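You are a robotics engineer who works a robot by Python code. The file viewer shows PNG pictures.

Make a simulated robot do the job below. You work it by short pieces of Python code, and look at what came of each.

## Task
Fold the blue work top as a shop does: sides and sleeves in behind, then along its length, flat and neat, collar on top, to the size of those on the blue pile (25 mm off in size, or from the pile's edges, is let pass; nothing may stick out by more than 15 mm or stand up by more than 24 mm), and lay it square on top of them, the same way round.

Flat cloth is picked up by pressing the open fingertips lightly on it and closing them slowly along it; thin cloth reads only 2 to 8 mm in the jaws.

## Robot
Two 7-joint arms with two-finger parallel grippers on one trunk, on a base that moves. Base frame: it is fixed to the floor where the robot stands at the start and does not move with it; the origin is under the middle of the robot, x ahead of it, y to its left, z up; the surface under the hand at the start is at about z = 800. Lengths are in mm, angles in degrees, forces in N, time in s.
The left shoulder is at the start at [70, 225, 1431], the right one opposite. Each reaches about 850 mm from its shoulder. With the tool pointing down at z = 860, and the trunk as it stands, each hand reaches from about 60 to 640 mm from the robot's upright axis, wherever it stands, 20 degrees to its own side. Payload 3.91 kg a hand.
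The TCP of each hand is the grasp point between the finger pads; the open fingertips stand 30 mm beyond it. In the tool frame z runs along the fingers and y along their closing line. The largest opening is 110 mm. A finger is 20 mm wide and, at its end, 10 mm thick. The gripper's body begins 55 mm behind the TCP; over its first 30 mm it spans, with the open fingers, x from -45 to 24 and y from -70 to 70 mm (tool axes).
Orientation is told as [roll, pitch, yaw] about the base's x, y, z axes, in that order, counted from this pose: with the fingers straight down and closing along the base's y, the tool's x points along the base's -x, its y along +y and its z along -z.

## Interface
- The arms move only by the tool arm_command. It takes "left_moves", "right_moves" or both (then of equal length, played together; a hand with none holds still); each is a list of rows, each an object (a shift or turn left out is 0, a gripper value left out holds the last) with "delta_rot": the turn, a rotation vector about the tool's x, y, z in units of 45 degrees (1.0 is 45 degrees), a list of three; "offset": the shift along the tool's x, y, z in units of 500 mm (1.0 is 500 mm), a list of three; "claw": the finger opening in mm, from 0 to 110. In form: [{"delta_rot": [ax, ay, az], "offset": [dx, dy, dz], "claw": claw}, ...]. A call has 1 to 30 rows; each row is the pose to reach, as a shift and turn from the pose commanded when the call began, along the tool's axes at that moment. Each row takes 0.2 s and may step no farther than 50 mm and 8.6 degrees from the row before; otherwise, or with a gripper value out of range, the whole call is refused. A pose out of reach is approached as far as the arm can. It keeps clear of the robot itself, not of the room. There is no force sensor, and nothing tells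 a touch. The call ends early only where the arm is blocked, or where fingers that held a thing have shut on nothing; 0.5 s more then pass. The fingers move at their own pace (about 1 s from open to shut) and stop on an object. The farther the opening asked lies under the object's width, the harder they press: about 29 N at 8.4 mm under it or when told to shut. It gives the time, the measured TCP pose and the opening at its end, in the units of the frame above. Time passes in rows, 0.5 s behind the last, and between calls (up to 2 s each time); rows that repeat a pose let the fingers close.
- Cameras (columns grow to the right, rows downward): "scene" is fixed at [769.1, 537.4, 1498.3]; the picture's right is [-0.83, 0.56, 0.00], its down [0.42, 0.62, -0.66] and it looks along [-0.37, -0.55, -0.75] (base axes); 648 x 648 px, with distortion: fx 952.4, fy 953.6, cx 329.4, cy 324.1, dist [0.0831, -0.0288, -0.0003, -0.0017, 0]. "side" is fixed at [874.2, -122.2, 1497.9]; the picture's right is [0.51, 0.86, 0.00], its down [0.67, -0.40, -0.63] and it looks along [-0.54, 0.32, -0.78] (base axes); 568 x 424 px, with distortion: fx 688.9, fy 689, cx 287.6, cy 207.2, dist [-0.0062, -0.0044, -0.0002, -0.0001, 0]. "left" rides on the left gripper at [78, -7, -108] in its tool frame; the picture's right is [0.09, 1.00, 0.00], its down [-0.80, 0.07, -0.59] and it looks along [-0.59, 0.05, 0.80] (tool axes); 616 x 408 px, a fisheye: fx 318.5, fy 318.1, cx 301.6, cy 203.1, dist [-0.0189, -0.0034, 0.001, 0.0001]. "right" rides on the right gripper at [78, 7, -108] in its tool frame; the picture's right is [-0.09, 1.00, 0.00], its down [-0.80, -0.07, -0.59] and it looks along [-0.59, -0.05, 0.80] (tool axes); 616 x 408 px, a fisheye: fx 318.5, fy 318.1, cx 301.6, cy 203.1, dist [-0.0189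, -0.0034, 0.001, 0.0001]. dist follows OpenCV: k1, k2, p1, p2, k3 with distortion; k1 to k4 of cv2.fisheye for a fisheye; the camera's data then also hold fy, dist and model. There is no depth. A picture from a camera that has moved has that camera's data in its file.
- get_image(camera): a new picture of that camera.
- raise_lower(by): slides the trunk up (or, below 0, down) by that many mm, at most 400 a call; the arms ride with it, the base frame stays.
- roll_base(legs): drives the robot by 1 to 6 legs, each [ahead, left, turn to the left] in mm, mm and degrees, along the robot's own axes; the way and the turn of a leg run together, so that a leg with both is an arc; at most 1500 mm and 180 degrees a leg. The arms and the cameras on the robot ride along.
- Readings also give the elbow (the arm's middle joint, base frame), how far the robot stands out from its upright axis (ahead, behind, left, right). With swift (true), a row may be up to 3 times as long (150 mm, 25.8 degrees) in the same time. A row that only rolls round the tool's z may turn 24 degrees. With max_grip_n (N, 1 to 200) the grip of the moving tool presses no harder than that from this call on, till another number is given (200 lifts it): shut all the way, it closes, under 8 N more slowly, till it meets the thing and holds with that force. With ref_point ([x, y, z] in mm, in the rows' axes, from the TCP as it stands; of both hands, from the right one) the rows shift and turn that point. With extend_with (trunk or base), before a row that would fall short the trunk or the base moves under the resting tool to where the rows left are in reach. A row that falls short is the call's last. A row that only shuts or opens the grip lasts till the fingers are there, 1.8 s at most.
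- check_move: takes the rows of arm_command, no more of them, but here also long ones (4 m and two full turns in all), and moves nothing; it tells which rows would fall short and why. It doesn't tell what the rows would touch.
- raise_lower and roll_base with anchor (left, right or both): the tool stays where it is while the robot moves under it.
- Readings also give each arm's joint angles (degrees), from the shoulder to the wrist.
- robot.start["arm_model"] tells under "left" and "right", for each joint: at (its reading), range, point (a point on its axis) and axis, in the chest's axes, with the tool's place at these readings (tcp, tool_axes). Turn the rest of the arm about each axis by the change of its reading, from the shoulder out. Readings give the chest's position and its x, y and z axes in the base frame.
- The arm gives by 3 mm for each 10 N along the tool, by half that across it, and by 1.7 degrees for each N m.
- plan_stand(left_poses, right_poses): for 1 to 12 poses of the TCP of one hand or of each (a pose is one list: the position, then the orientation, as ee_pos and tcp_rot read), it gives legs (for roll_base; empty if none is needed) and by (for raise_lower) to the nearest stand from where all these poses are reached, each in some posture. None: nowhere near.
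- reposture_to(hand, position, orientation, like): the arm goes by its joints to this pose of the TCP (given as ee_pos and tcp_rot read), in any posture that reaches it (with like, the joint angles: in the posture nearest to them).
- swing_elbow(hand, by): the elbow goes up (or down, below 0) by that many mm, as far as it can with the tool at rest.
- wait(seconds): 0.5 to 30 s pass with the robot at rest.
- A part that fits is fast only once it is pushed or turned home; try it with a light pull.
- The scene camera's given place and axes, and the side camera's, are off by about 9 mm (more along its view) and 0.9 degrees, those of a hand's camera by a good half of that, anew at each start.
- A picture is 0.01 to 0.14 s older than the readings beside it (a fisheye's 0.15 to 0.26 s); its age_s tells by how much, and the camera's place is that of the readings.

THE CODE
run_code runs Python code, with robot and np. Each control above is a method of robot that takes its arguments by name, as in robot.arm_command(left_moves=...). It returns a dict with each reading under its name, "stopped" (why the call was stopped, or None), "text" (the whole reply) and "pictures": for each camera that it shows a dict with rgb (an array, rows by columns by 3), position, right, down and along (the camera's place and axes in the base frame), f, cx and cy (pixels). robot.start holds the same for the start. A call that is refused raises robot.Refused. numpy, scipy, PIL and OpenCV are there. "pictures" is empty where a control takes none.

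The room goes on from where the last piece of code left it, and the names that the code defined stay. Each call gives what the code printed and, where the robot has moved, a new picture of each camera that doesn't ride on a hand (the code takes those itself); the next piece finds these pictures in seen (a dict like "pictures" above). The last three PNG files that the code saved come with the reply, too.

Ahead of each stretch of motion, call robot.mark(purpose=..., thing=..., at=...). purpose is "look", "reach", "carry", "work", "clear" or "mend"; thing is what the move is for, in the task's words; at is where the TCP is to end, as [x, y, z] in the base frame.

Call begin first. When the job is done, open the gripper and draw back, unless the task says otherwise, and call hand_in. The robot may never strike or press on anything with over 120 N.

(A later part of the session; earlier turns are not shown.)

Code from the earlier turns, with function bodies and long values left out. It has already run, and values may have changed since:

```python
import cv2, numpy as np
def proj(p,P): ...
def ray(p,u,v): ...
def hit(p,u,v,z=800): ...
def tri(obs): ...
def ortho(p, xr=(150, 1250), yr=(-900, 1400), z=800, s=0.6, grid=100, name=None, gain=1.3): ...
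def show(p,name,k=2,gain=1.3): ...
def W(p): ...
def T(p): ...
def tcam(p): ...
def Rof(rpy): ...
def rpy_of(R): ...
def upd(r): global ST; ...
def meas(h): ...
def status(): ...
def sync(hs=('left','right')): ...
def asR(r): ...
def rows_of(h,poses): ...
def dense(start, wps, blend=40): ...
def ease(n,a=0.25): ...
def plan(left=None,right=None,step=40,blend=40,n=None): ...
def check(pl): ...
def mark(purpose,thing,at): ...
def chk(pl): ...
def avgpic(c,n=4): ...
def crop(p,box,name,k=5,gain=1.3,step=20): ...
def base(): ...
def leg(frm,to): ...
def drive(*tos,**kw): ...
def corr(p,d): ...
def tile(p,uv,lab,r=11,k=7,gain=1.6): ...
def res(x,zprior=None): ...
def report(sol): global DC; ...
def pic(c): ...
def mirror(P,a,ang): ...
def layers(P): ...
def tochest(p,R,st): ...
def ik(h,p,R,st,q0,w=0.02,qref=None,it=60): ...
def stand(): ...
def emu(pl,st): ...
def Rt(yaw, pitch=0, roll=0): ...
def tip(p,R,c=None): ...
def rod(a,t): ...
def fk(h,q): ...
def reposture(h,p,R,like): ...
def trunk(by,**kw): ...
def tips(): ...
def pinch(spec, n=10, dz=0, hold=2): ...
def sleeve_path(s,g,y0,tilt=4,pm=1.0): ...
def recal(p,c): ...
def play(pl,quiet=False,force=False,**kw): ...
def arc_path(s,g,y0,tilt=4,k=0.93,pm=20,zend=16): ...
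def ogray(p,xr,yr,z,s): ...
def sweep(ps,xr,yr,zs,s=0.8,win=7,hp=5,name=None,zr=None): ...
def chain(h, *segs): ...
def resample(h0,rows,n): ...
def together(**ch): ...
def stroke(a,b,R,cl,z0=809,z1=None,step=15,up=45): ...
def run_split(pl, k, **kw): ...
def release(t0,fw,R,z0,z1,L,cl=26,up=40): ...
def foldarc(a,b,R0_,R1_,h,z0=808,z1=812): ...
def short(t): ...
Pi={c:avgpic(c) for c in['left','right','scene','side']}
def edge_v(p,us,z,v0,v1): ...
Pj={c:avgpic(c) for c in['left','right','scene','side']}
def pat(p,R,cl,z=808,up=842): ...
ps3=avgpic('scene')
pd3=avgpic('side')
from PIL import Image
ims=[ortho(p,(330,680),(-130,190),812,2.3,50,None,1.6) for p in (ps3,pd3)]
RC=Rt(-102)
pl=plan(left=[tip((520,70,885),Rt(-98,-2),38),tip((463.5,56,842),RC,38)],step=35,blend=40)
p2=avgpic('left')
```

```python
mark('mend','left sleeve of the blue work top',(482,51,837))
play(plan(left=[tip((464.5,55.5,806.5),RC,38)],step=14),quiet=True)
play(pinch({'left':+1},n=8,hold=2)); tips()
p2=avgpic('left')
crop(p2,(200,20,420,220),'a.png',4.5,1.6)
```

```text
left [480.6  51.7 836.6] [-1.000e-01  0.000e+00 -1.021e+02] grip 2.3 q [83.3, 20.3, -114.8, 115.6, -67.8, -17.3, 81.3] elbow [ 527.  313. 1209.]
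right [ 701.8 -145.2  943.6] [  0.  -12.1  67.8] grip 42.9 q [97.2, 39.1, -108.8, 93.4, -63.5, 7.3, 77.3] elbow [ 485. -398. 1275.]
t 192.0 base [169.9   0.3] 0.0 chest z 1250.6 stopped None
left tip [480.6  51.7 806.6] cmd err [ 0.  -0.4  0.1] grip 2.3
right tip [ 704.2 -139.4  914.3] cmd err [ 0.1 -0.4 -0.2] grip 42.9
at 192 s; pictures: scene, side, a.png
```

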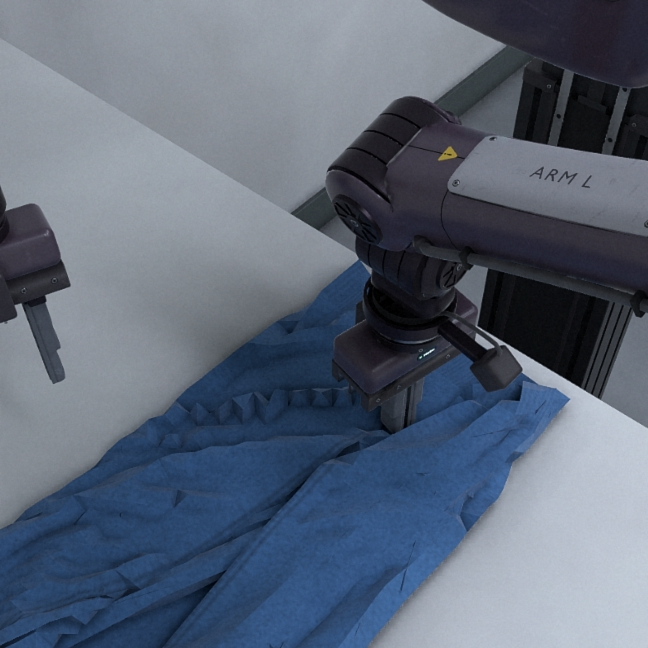

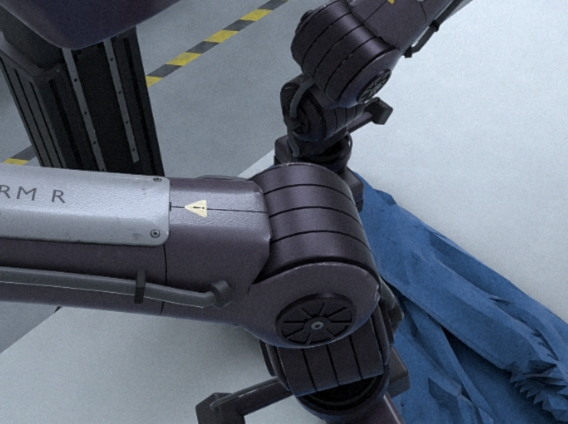

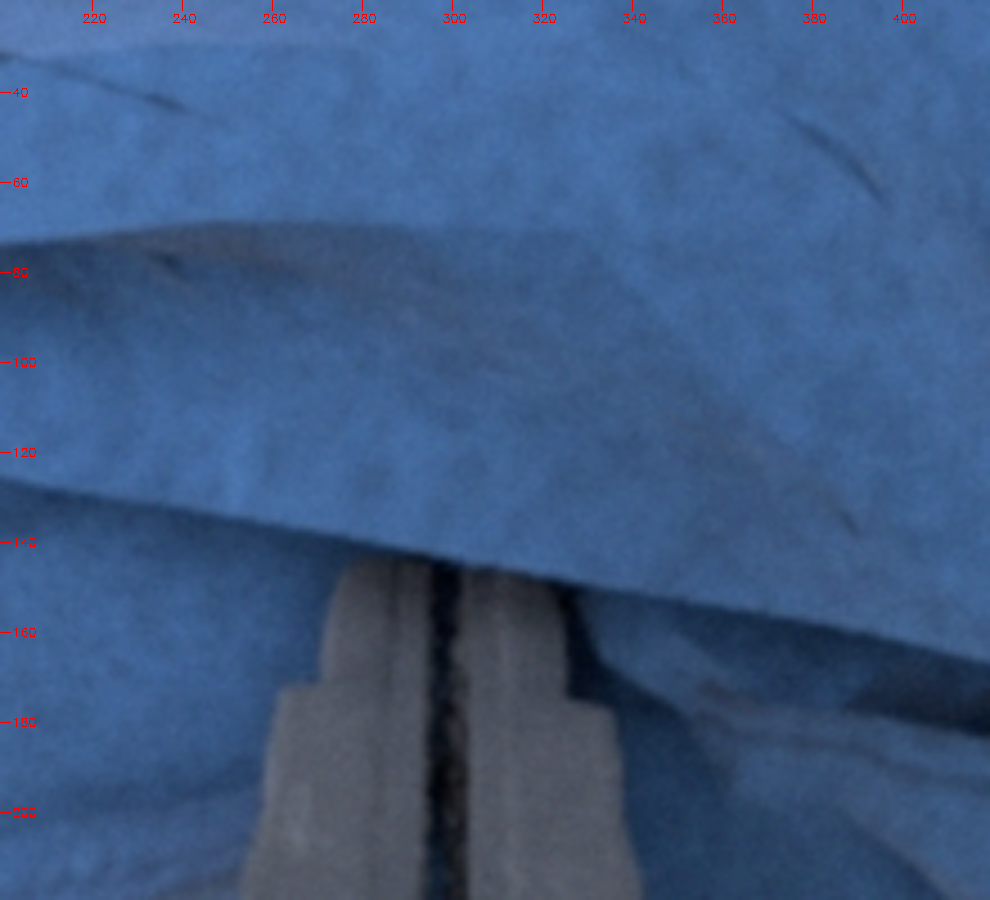

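```python
prB=avgpic('right')
mark('mend','left sleeve of the blue work top',(425,54,846))
play(plan(left=[tip((474,52,816),RC),tip((425,54,816),RC)],step=12,blend=8)); tips()
pr2=avgpic('right'); ps2=avgpic('scene'); p2=avgpic('left')
Image.fromarray(np.vstack([np.clip(p['rgb'][:300].astype(float)*1.5,0,255).astype(np.uint8) for p in (prB,pr2)])).resize((1232,1200),Image.LANCZOS).save('a.png')
ortho(ps2,(330,800),(-170,230),812,2.2,50,'b.png',1.5)
show(p2,'c.png',2,1.4)
```

```text
left [425.5  53.5 846.1] [   0.     0.  -102.2] grip 2.3 q [82.3, 18.3, -115.7, 124.3, -70.3, -21.9, 91.8] elbow [ 529.  304. 1204.]
right [ 701.8 -145.4  943.4] [  0.  -12.1  67.8] grip 42.9 q [97.1, 39.1, -108.9, 93.3, -63.4, 7.2, 77.3] elbow [ 485. -398. 1275.]
t 193.7 base [169.9   0.3] 0.0 chest z 1251.5 stopped None
left tip [425.5  53.5 816.1] cmd err [ 0.5 -0.5  0.1] grip 2.3
right tip [ 704.2 -139.6  914.1] cmd err [ 0.  -0.6 -0.4] grip 42.9
at 194 s; pictures: scene, side, a.png, b.png, c.png
```

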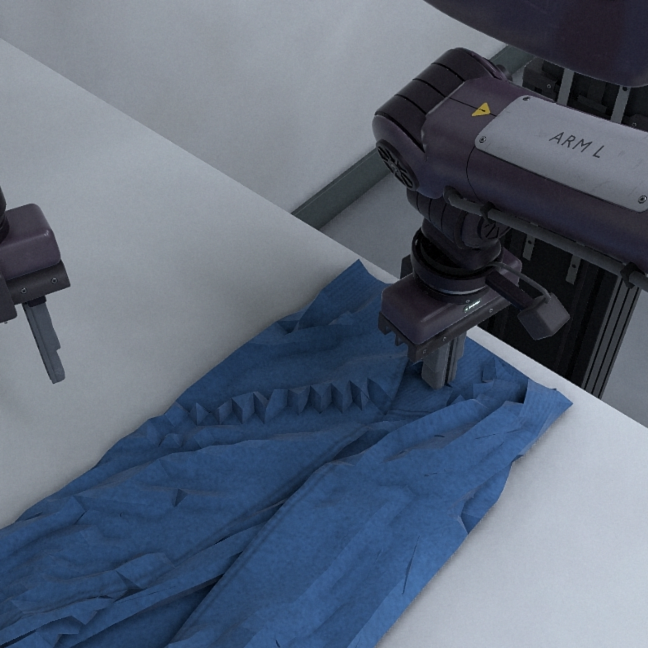

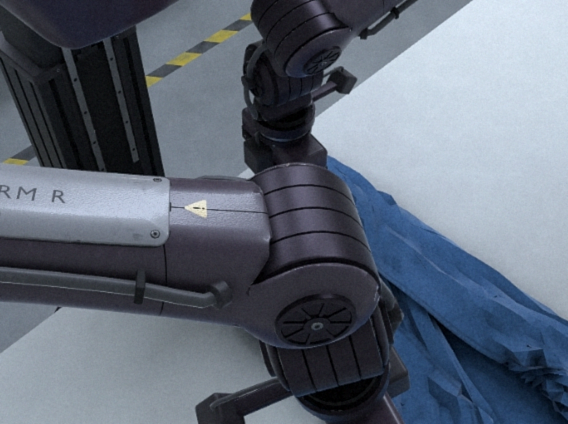

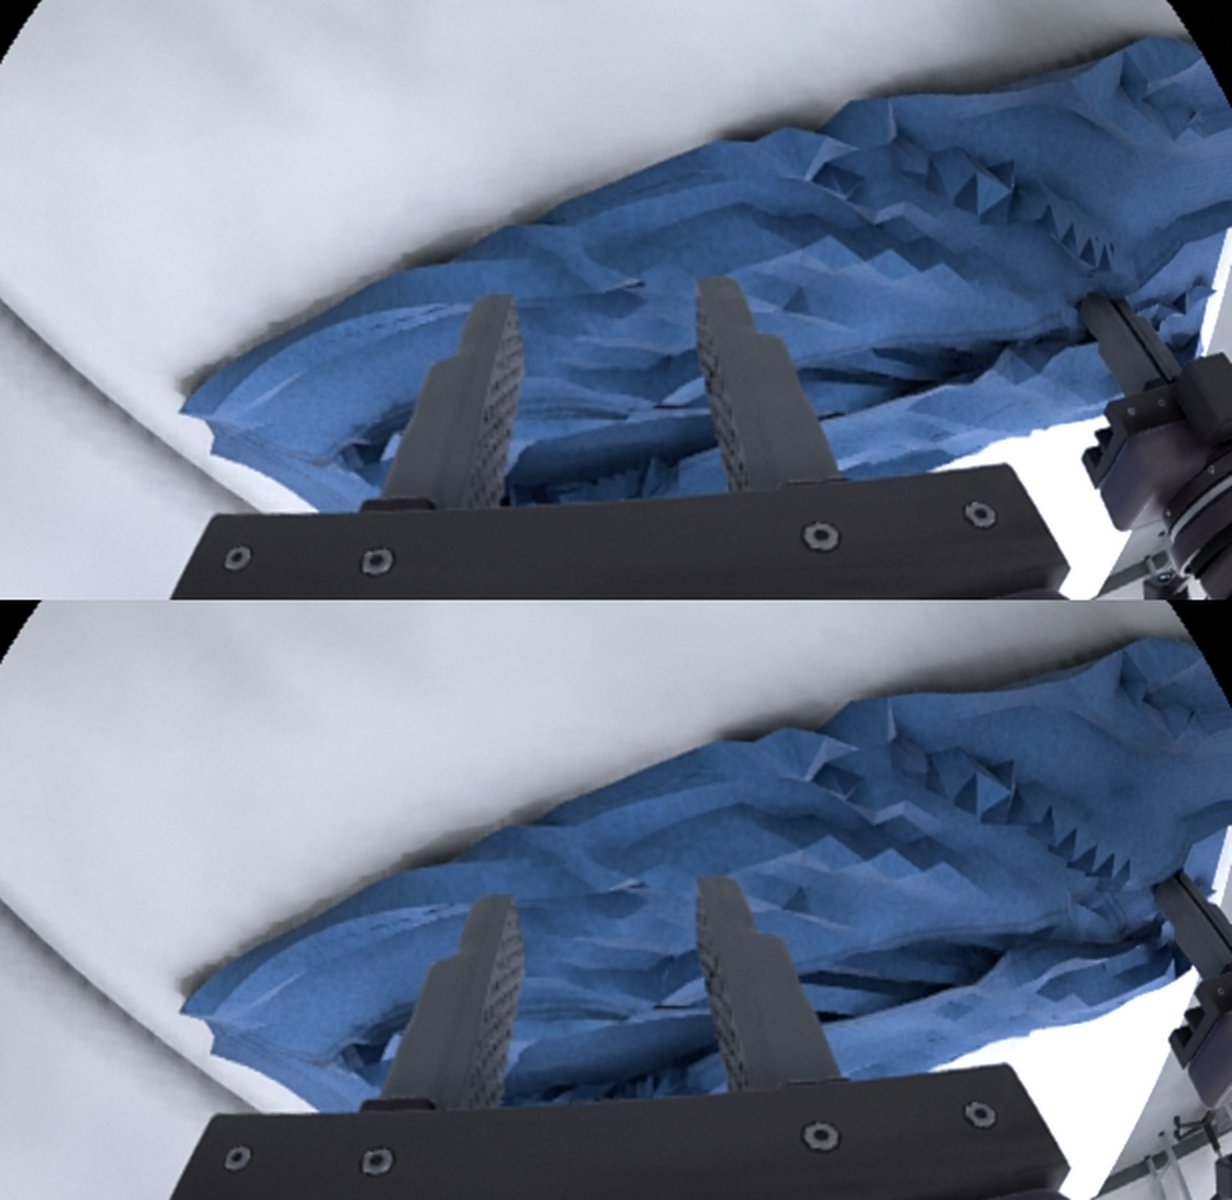

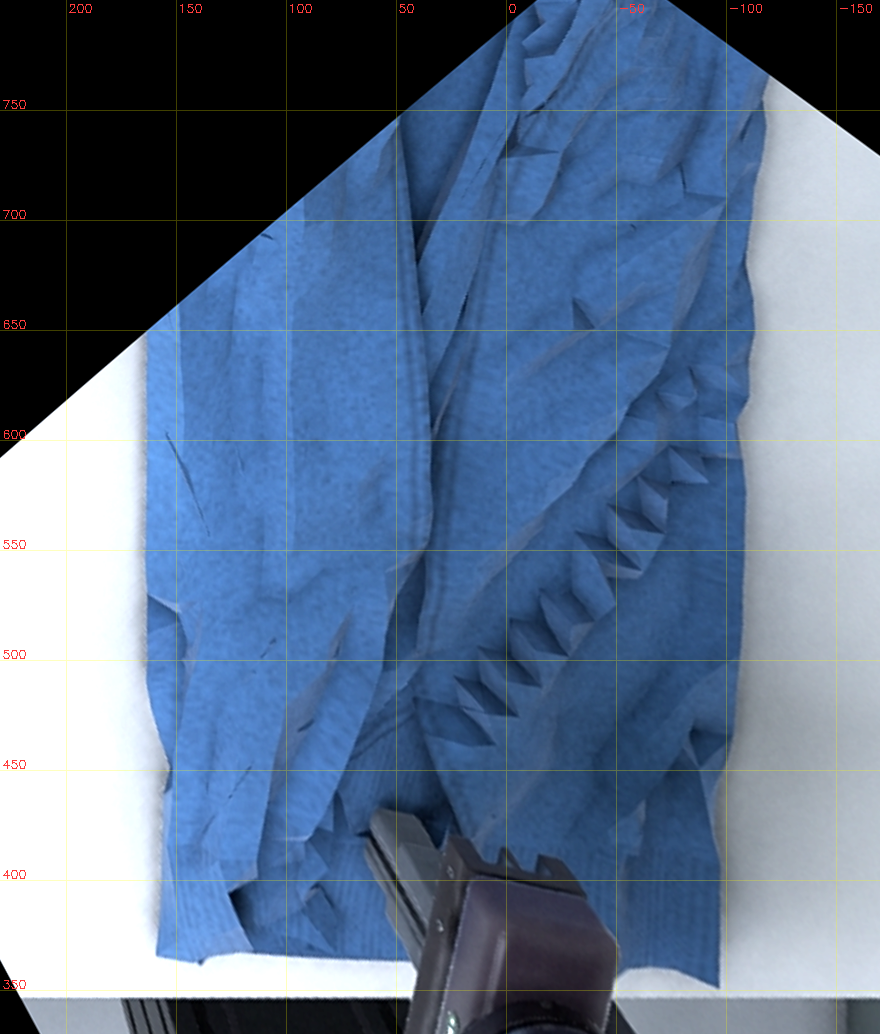

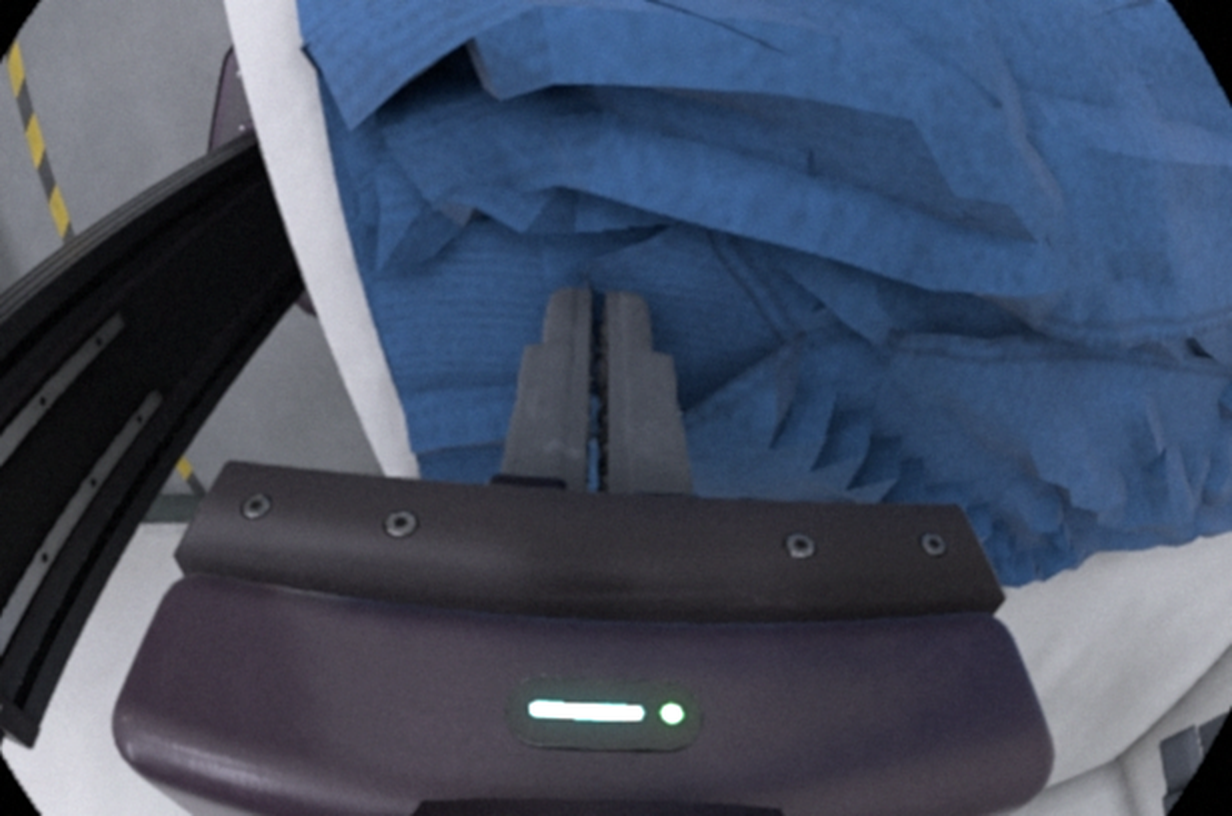

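```python
pdB=avgpic('side'); prB=pr2
mark('mend','left sleeve of the blue work top',(390,54,844))
play(plan(left=[tip((390,54,814),RC)],step=12)); tips()
pr2=avgpic('right'); ps2=avgpic('scene'); p2=avgpic('left'); pd2=avgpic('side')
Image.fromarray(np.vstack([np.clip(p['rgb'][:300].astype(float)*1.5,0,255).astype(np.uint8) for p in (prB,pr2)])).resize((1232,1200),Image.LANCZOS).save('a.png')
ortho(ps2,(330,800),(-170,230),812,2.2,50,'b.png',1.5)
Image.fromarray(np.hstack([np.clip(p['rgb'][224:,368:].astype(float)*1.7,0,255).astype(np.uint8) for p in (pd3,pdB,pd2)])).resize((1800,600),Image.LANCZOS).save('c.png')
```

```text
left [390.5  53.2 844.2] [   0.     0.  -102.2] grip 2.3 q [79.9, 15.5, -116.7, 127.7, -72.0, -25.6, 98.3] elbow [ 530.  290. 1191.]
right [ 701.9 -145.4  943.6] [  0.  -12.1  67.8] grip 42.9 q [97.1, 39.1, -108.9, 93.3, -63.4, 7.3, 77.3] elbow [ 485. -398. 1275.]
t 195.1 base [169.9   0.3] 0.0 chest z 1251.5 stopped None
left tip [390.5  53.2 814.2] cmd err [ 0.5 -0.8  0.2] grip 2.3
right tip [ 704.3 -139.6  914.3] cmd err [ 0.1 -0.7 -0.2] grip 42.9
at 195 s; pictures: scene, side, a.png, b.png, c.png
```

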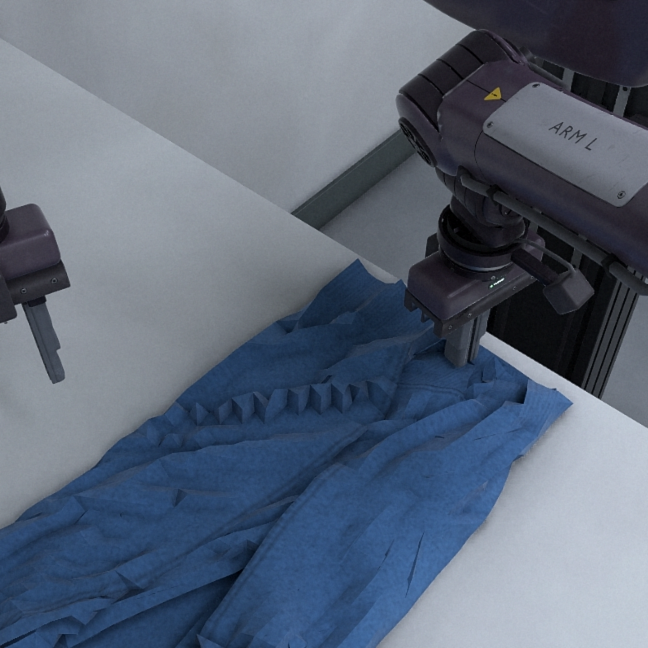

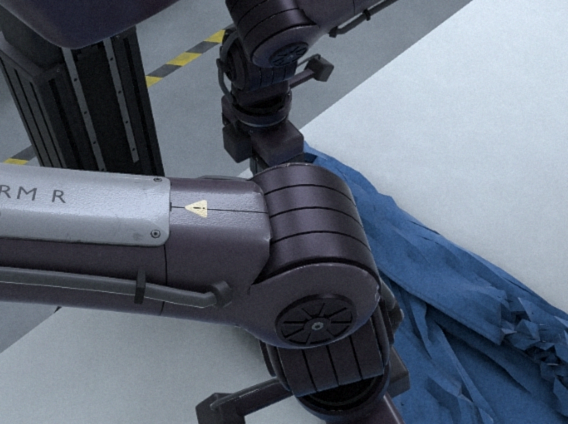

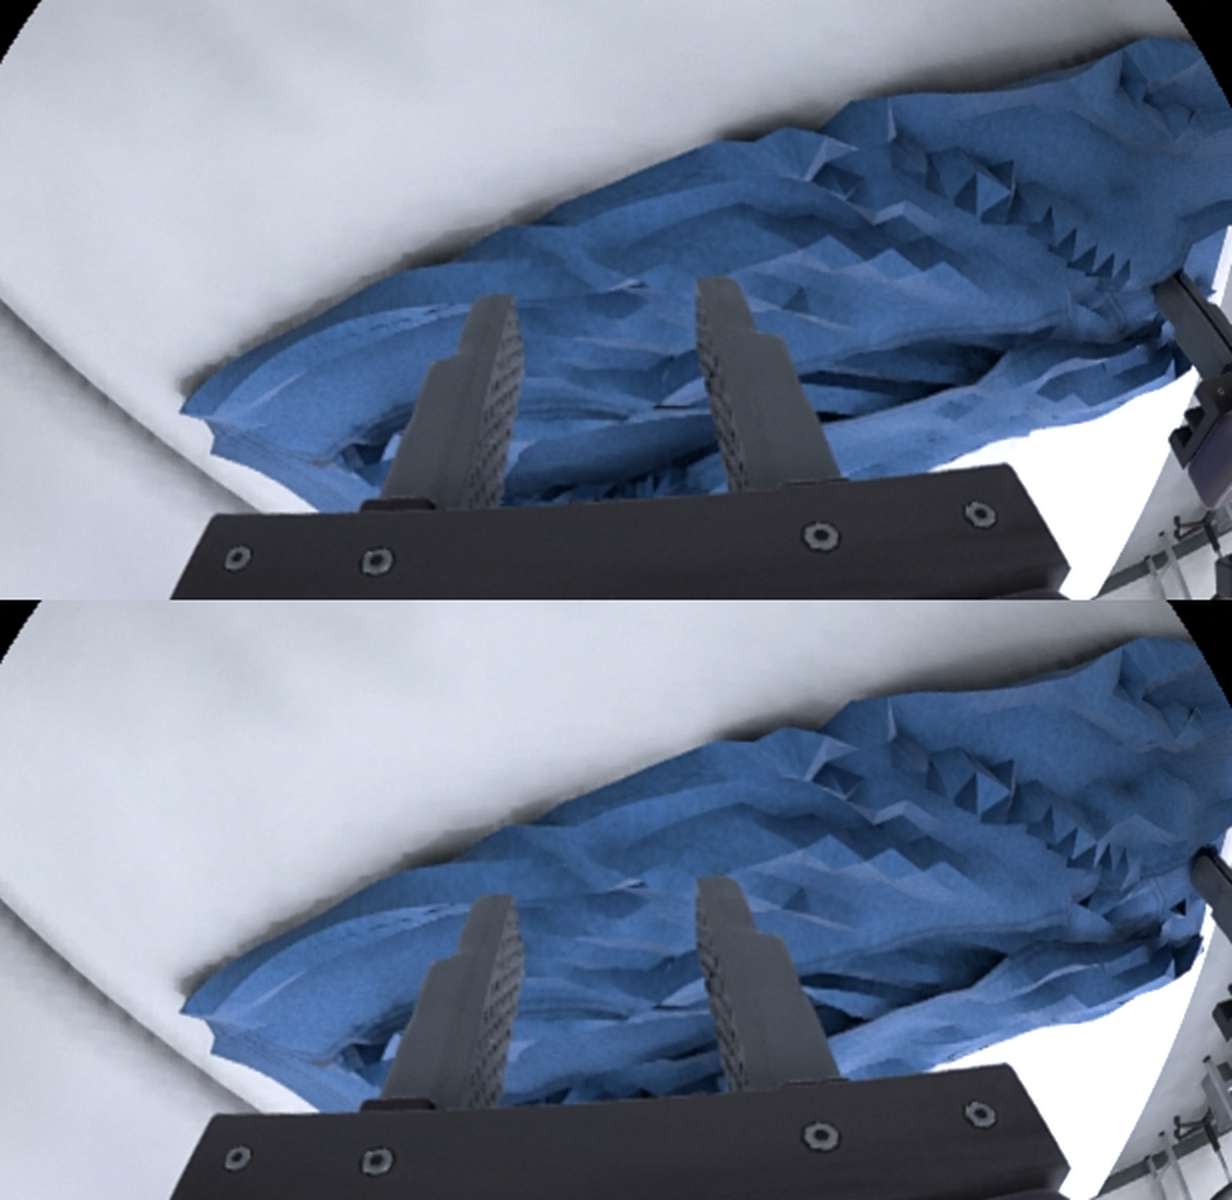

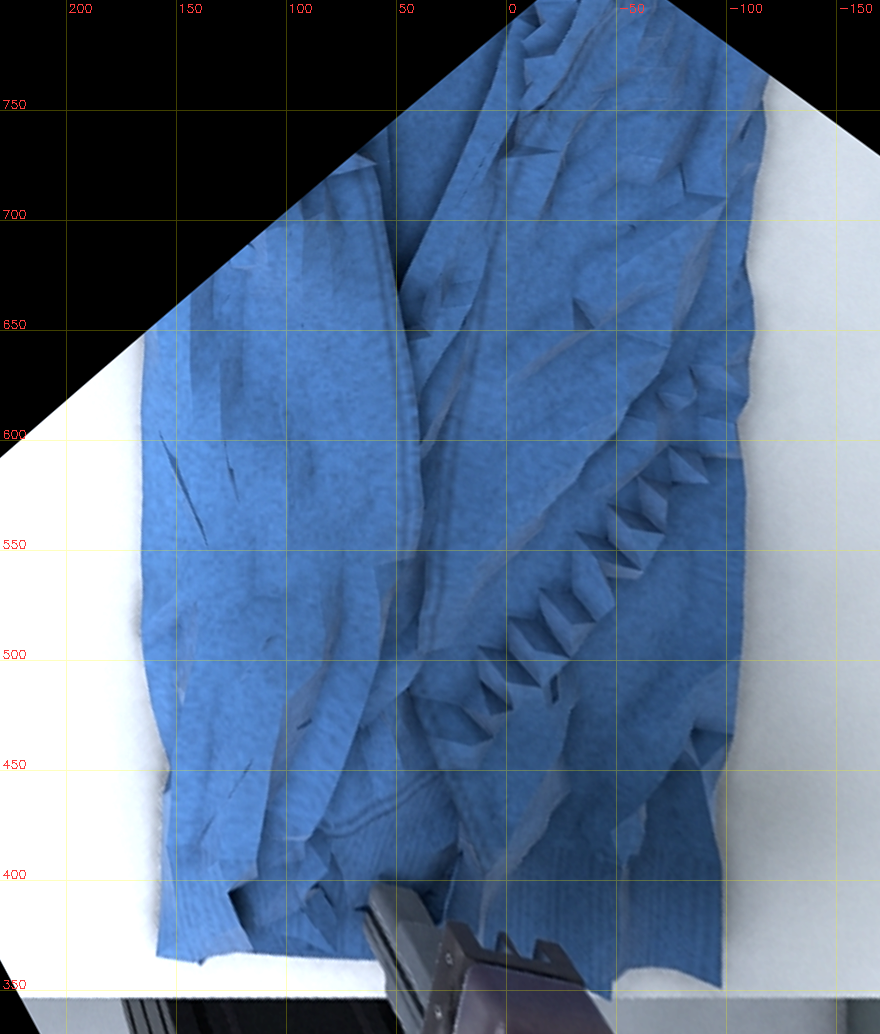

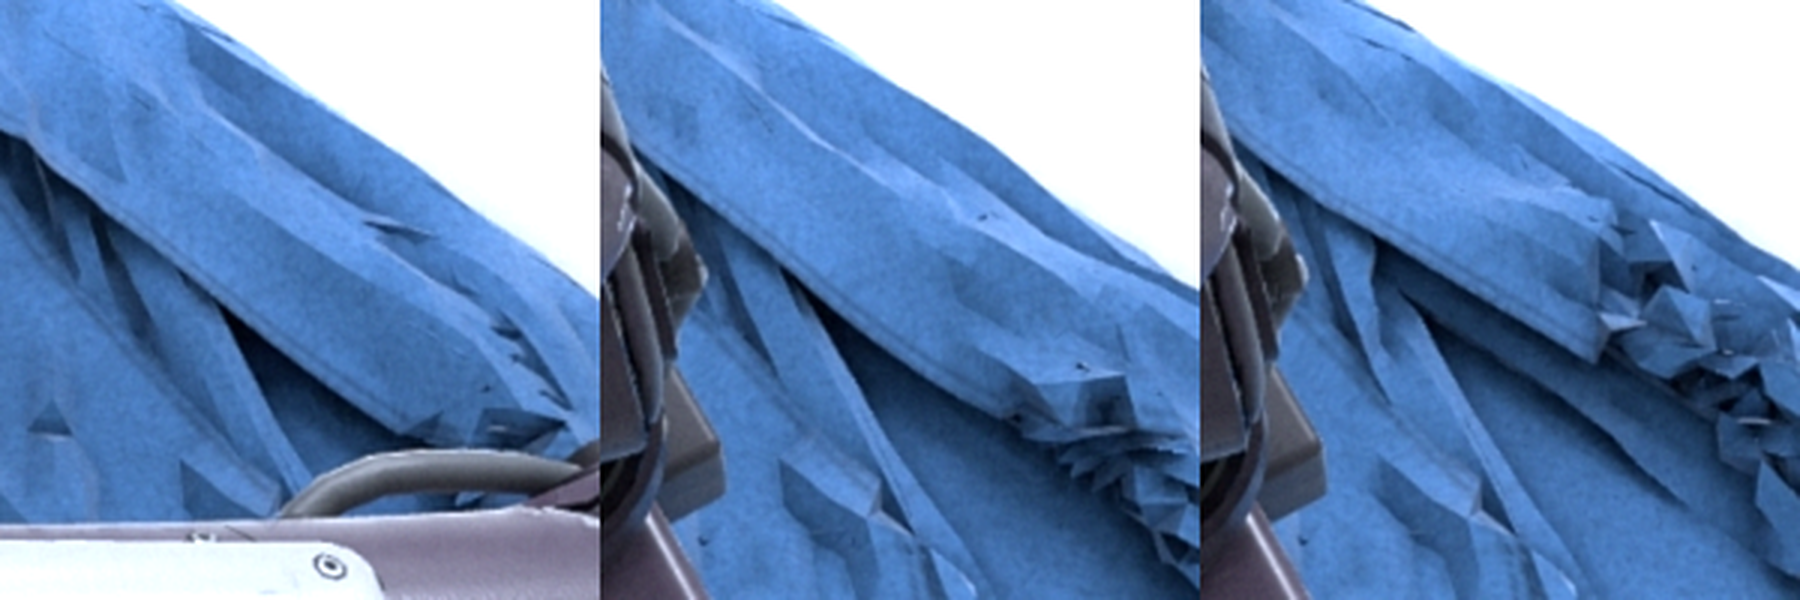

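```python
mark('clear','left sleeve of the blue work top',(700,200,990))
L=chain('left',('go',[tip((388,54,811),RC,8),tip((381,55,811),RC,22)],3),('go',[tip((366,57,812),RC,24),tip((368,60,860),RC,28),tip((480,150,940),Rt(-90,-4),40),tip((720,150,960),Rt(-80,0),45)],38,30))
pl=together(left=L)
print(chk(pl))
play(pl); tips()
pr2=avgpic('right'); ps2=avgpic('scene'); p2=avgpic('left'); pd2=avgpic('side')
show(p2,'a.png',2,1.4)
ortho(p2,(560,1050),(-150,200),820,2.2,50,'b.png',1.5)
```

```text
every row is in reach
left [719.9 149.4 989.8] [ -0.1  -0.2 -80.2] grip 43.6 q [108.4, 25.8, -118.1, 84.3, -71.6, 18.4, 67.3] elbow [ 509.  341. 1331.]
right [ 701.9 -145.   943.6] [  0.  -12.1  67.8] grip 42.9 q [97.1, 39.2, -109.0, 93.6, -63.2, 7.2, 77.4] elbow [ 485. -398. 1276.]
t 199.9 base [169.9   0.3] 0.0 chest z 1252.3 stopped None
left tip [719.9 149.3 959.8] cmd err [-0.1 -0.6 -0.2] grip 43.6
right tip [ 704.3 -139.2  914.3] cmd err [ 0.1 -0.2 -0.2] grip 42.9
at 200 s; pictures: scene, side, a.png, b.png
```

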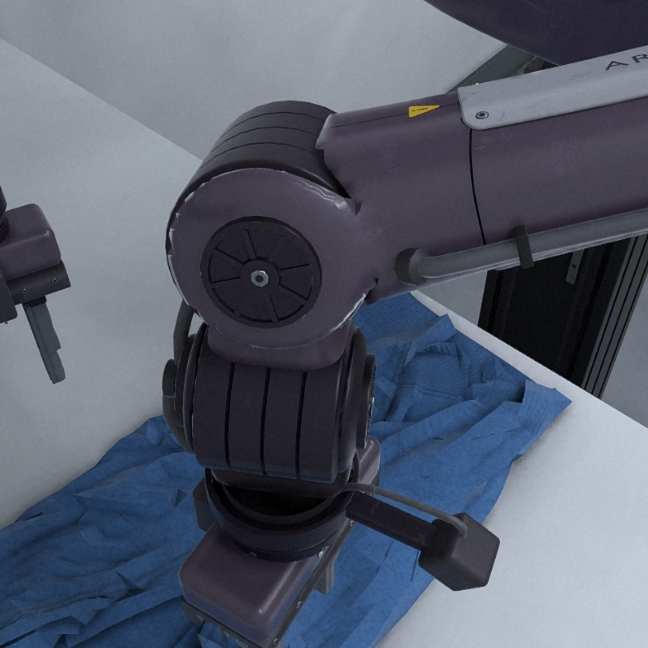

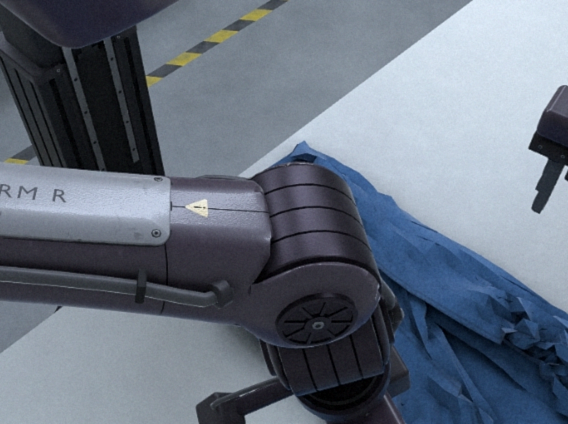

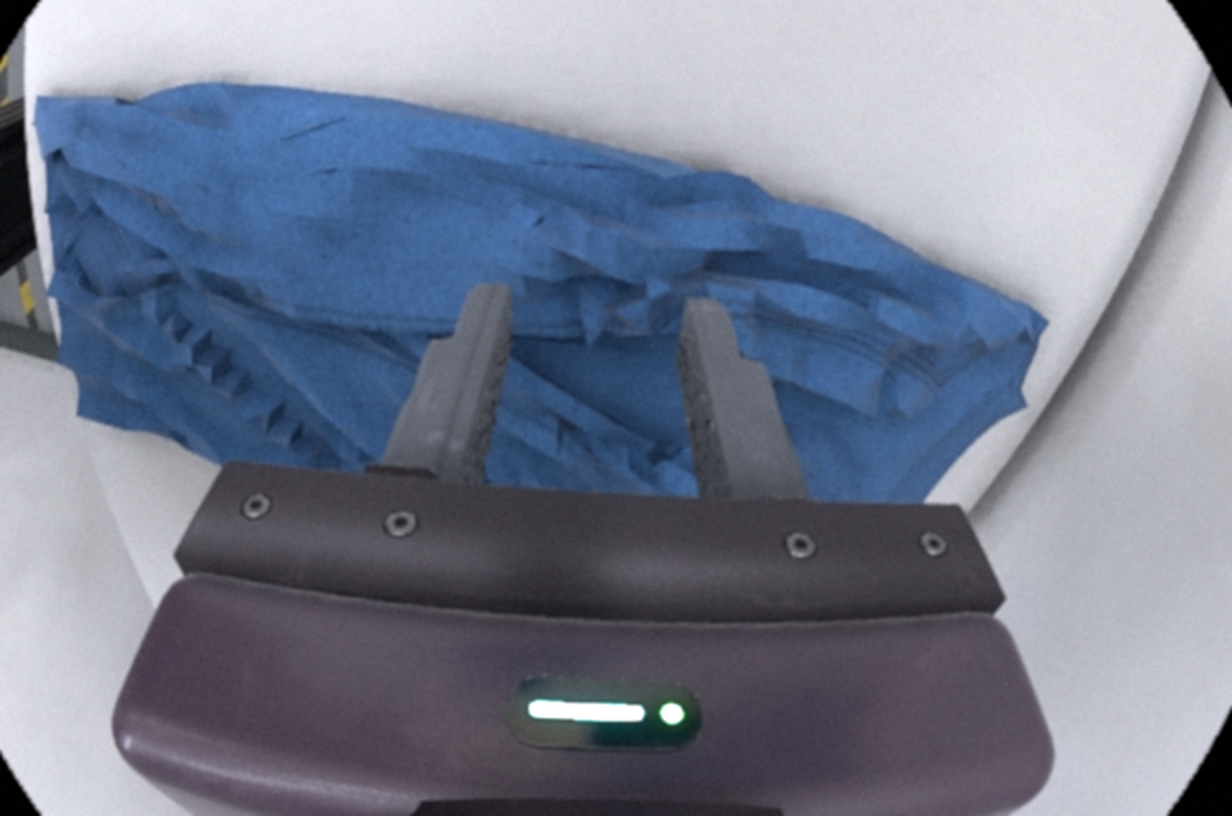

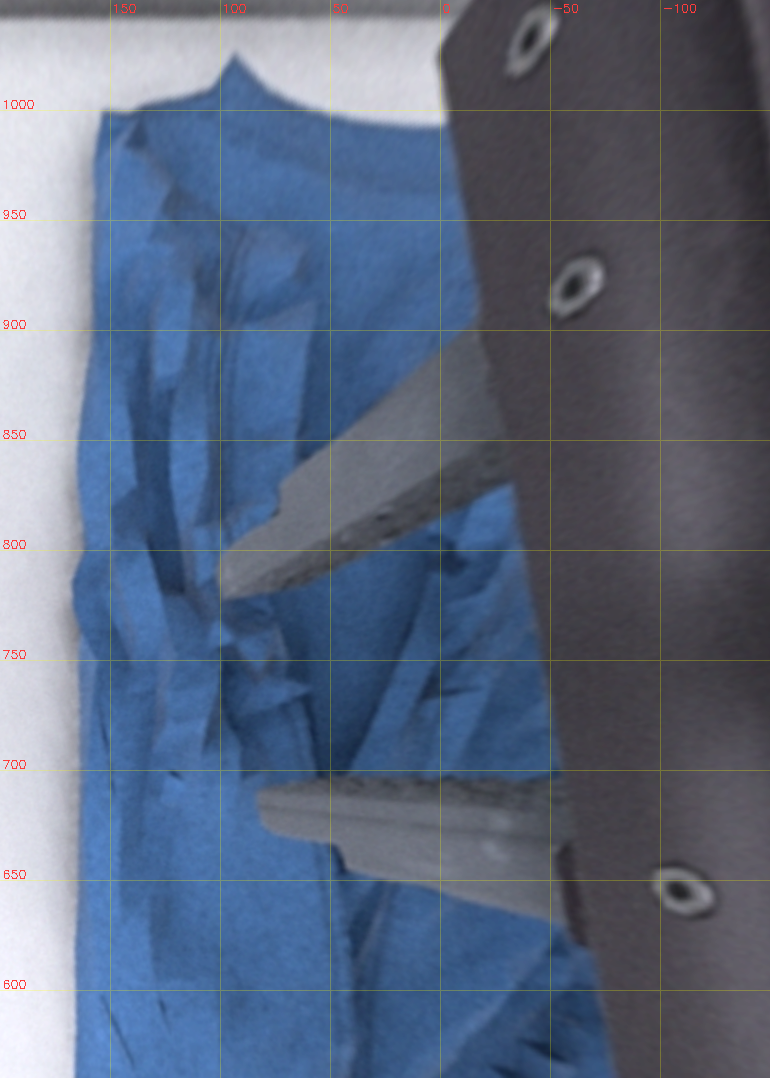

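```python
plA=p2; prA2=pr2
mark('reach','shoulders of the blue work top',(895,155,990))
drive((345,10,0)); sync(['left','right']); tips()
pr3=avgpic('right'); pl3=avgpic('left'); ps3=avgpic('scene'); pd3=avgpic('side')
r1=sweep([plA,pl3],(620,1040),(-20,180),np.arange(798,870,1.0),s=2.6,win=9,hp=7,name='a.png')
r2=sweep([prA2,pr3],(620,1040),(-150,60),np.arange(798,870,1.0),s=2.6,win=9,hp=7,name='b.png')
show(pl3,'c.png',2,1.4)
```

```text
left [895.3 159.9 989.3] [ -0.2  -0.2 -80.2] grip 43.6 q [108.4, 25.8, -118.1, 84.3, -71.5, 18.4, 67.3] elbow [ 683.  351. 1331.]
right [ 877.5 -134.5  942.7] [  0.1 -12.   67.9] grip 42.9 q [97.1, 39.1, -109.1, 93.5, -63.2, 7.2, 77.4] elbow [ 660. -388. 1276.]
t 202.2 base [348.6  11.2] 0.1 chest z 1252.3 stopped None
left tip [895.2 159.8 959.3] cmd err [0. 0. 0.] grip 43.6
right tip [ 879.8 -128.7  913.4] cmd err [0. 0. 0.] grip 42.9
at 202 s; pictures: scene, side, a.png, b.png, c.png
```

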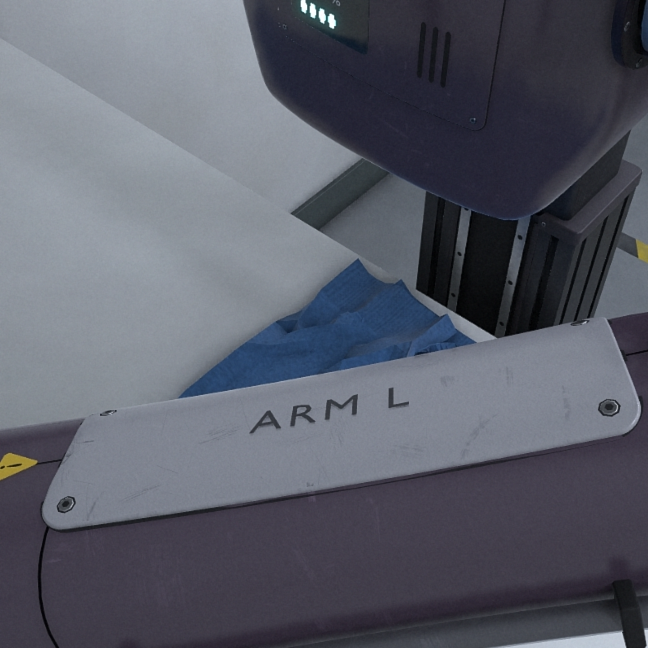

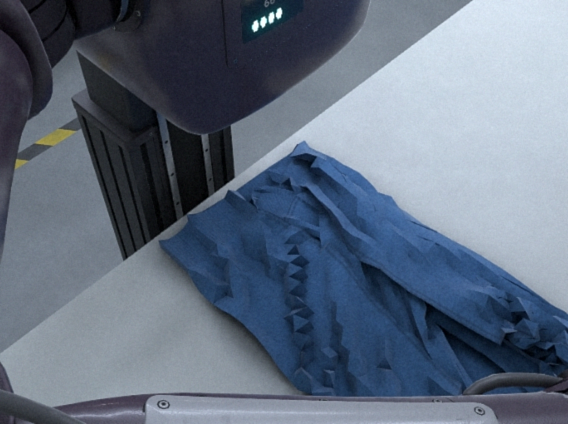

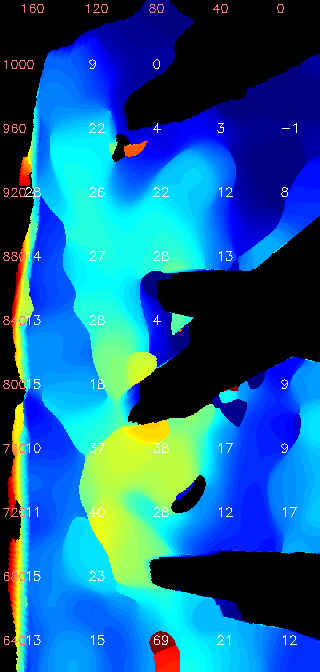

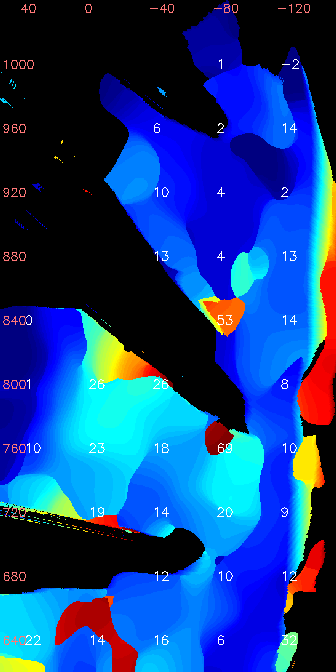

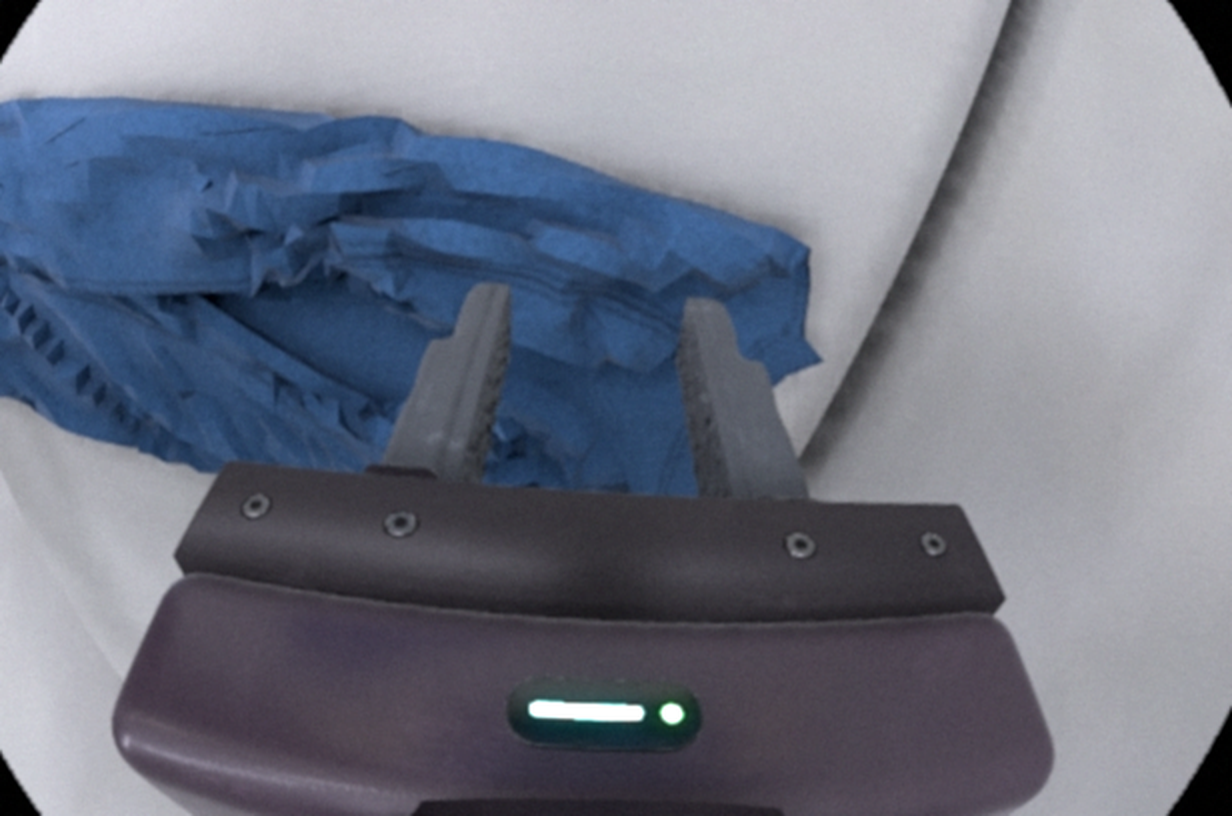

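```python
mark('mend','left armpit of the blue work top',(785,75,905))
RD=Rt(-5)
pl=plan(left=[tip((830,110,925),Rt(-40),44),tip((785,76,875),RD,42)],step=30,blend=40)
print(chk(pl))
play(pl); tips()
p2=avgpic('left'); pd2=avgpic('side')
show(p2,'a.png',2,1.5)
r1=sweep([pl3,p2],(700,960),(0,180),np.arange(798,870,1.0),s=3.5,win=9,hp=7,name='b.png')
ims=[ortho(p,(680,960),(0,190),828,3.2,20,None,1.7) for p in (p2,pl3)]
Image.fromarray(np.hstack(ims)).save('c.png')
```

```text
every row is in reach
left [784.5  75.1 905.5] [ 0.1 -0.1 -5. ] grip 43.6 q [93.9, 22.6, -109.8, 100.7, -71.4, -0.2, 162.5] elbow [ 700.  334. 1264.]
right [ 876.8 -135.   943.6] [  0.  -12.1  67.8] grip 42.9 q [97.3, 39.1, -109.0, 93.5, -63.4, 7.3, 77.4] elbow [ 660. -388. 1276.]
t 206.0 base [348.6  11.2] 0.1 chest z 1250.8 stopped None
left tip [784.5  75.2 875.5] cmd err [-0.5 -0.9  0.5] grip 43.6
right tip [ 879.2 -129.2  914.3] cmd err [-0.7 -0.5  0.9] grip 42.9
at 206 s; pictures: scene, side, a.png, b.png, c.png
```

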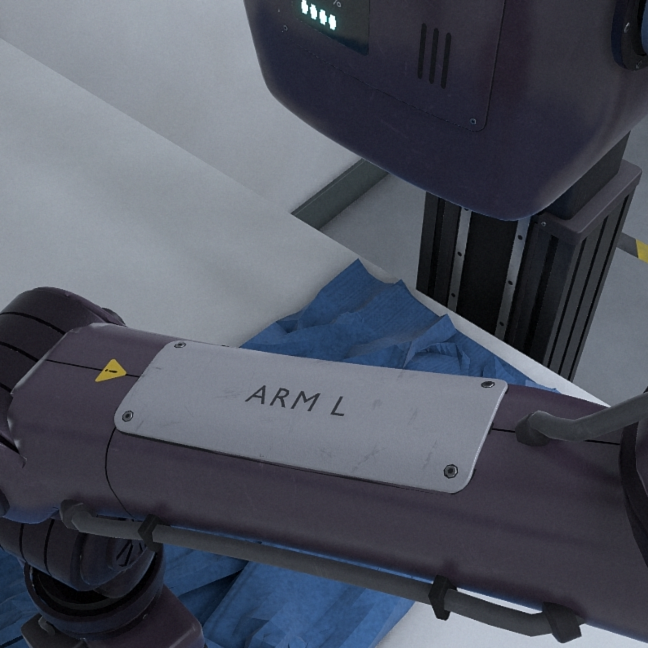

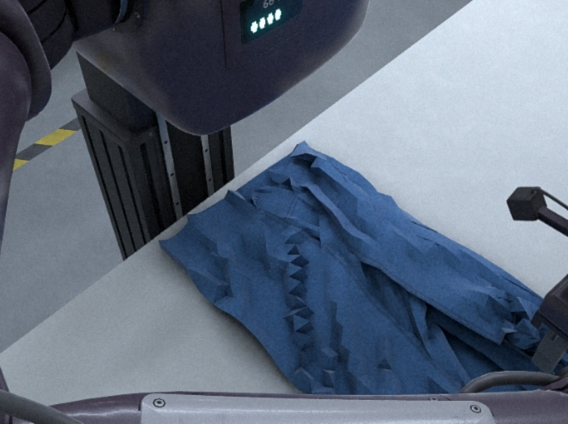

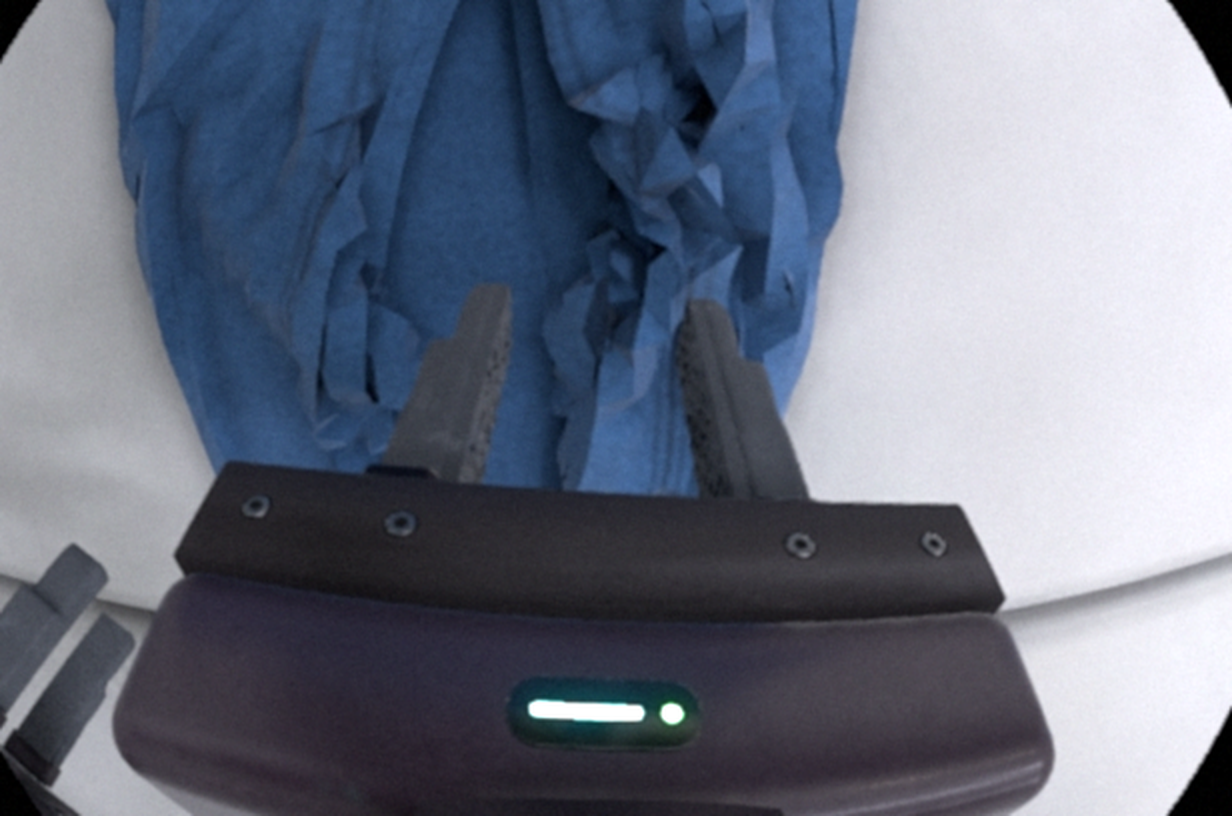

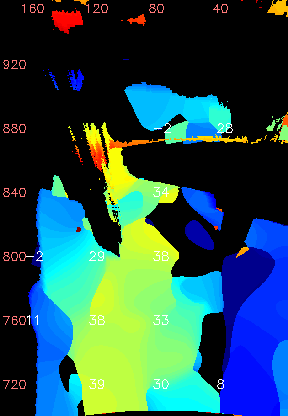

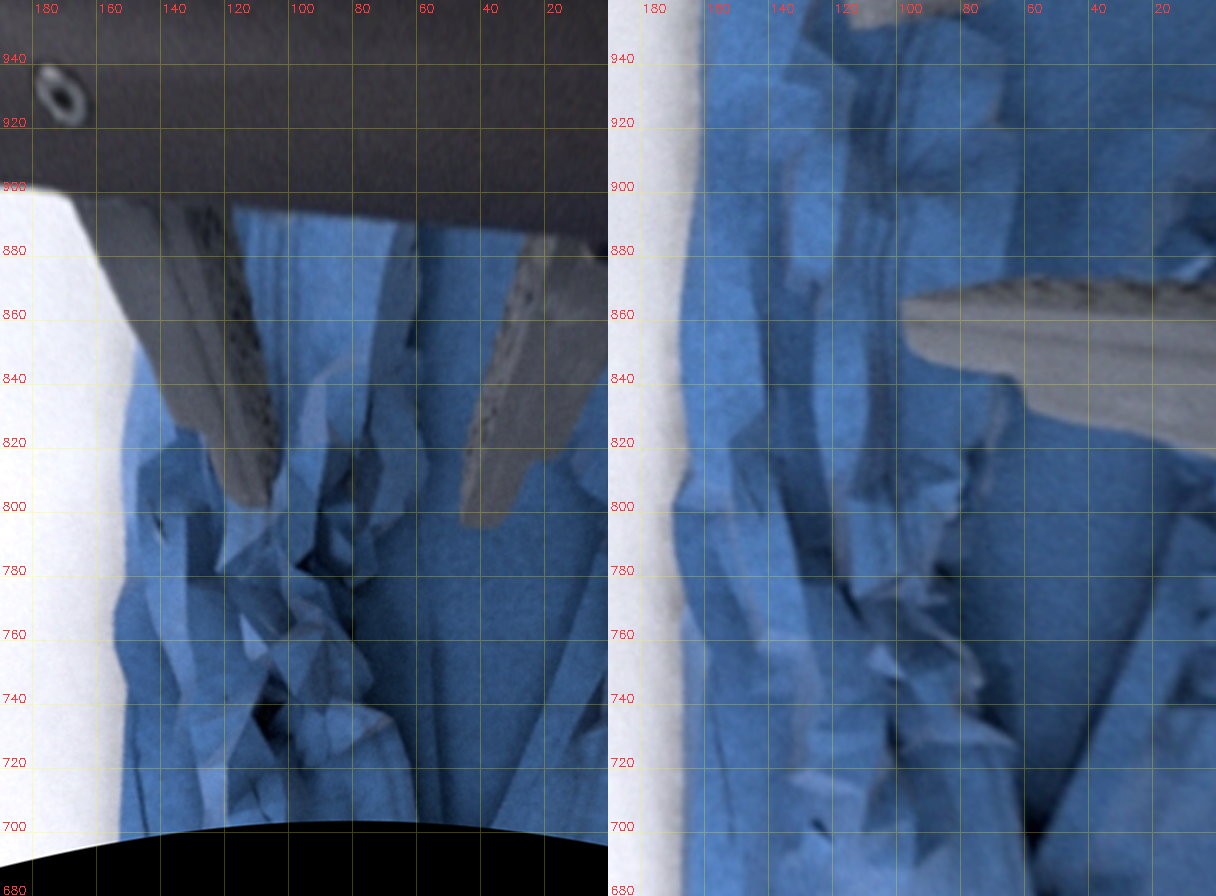

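```python
mark('mend','left sleeve cap of the blue work top',(920,80,880))
RD=Rt(-8,-10)
pl=plan(left=[tip((880,79,868),Rt(-7,-7),40),tip((925,79,850),RD,40)],step=30,blend=30)
print(chk(pl))
play(pl); tips()
p3=avgpic('left')
show(p3,'a.png',2,1.5)
ims=[ortho(p,(840,1040),(20,190),822,3.5,20,None,1.7) for p in (p3,pl3)]
Image.fromarray(np.hstack(ims)).save('c.png')
```

```text
every row is in reach
left [919.4  79.5 880. ] [  0.1 -10.1  -7.7] grip 40.6 q [91.0, 15.6, -113.6, 74.8, -61.5, -1.4, 142.9] elbow [ 711.  299. 1249.]
right [ 876.6 -135.1  943.7] [  0.  -12.1  67.9] grip 42.9 q [97.2, 39.2, -109.0, 93.6, -63.3, 7.2, 77.5] elbow [ 660. -388. 1276.]
t 207.8 base [348.6  11.2] 0.1 chest z 1251.4 stopped None
left tip [924.6  78.9 850.5] cmd err [-0.4 -0.2  0.5] grip 40.6
right tip [ 879.  -129.3  914.4] cmd err [-0.9 -0.6  1. ] grip 42.9
at 208 s; pictures: scene, side, a.png, c.png
```

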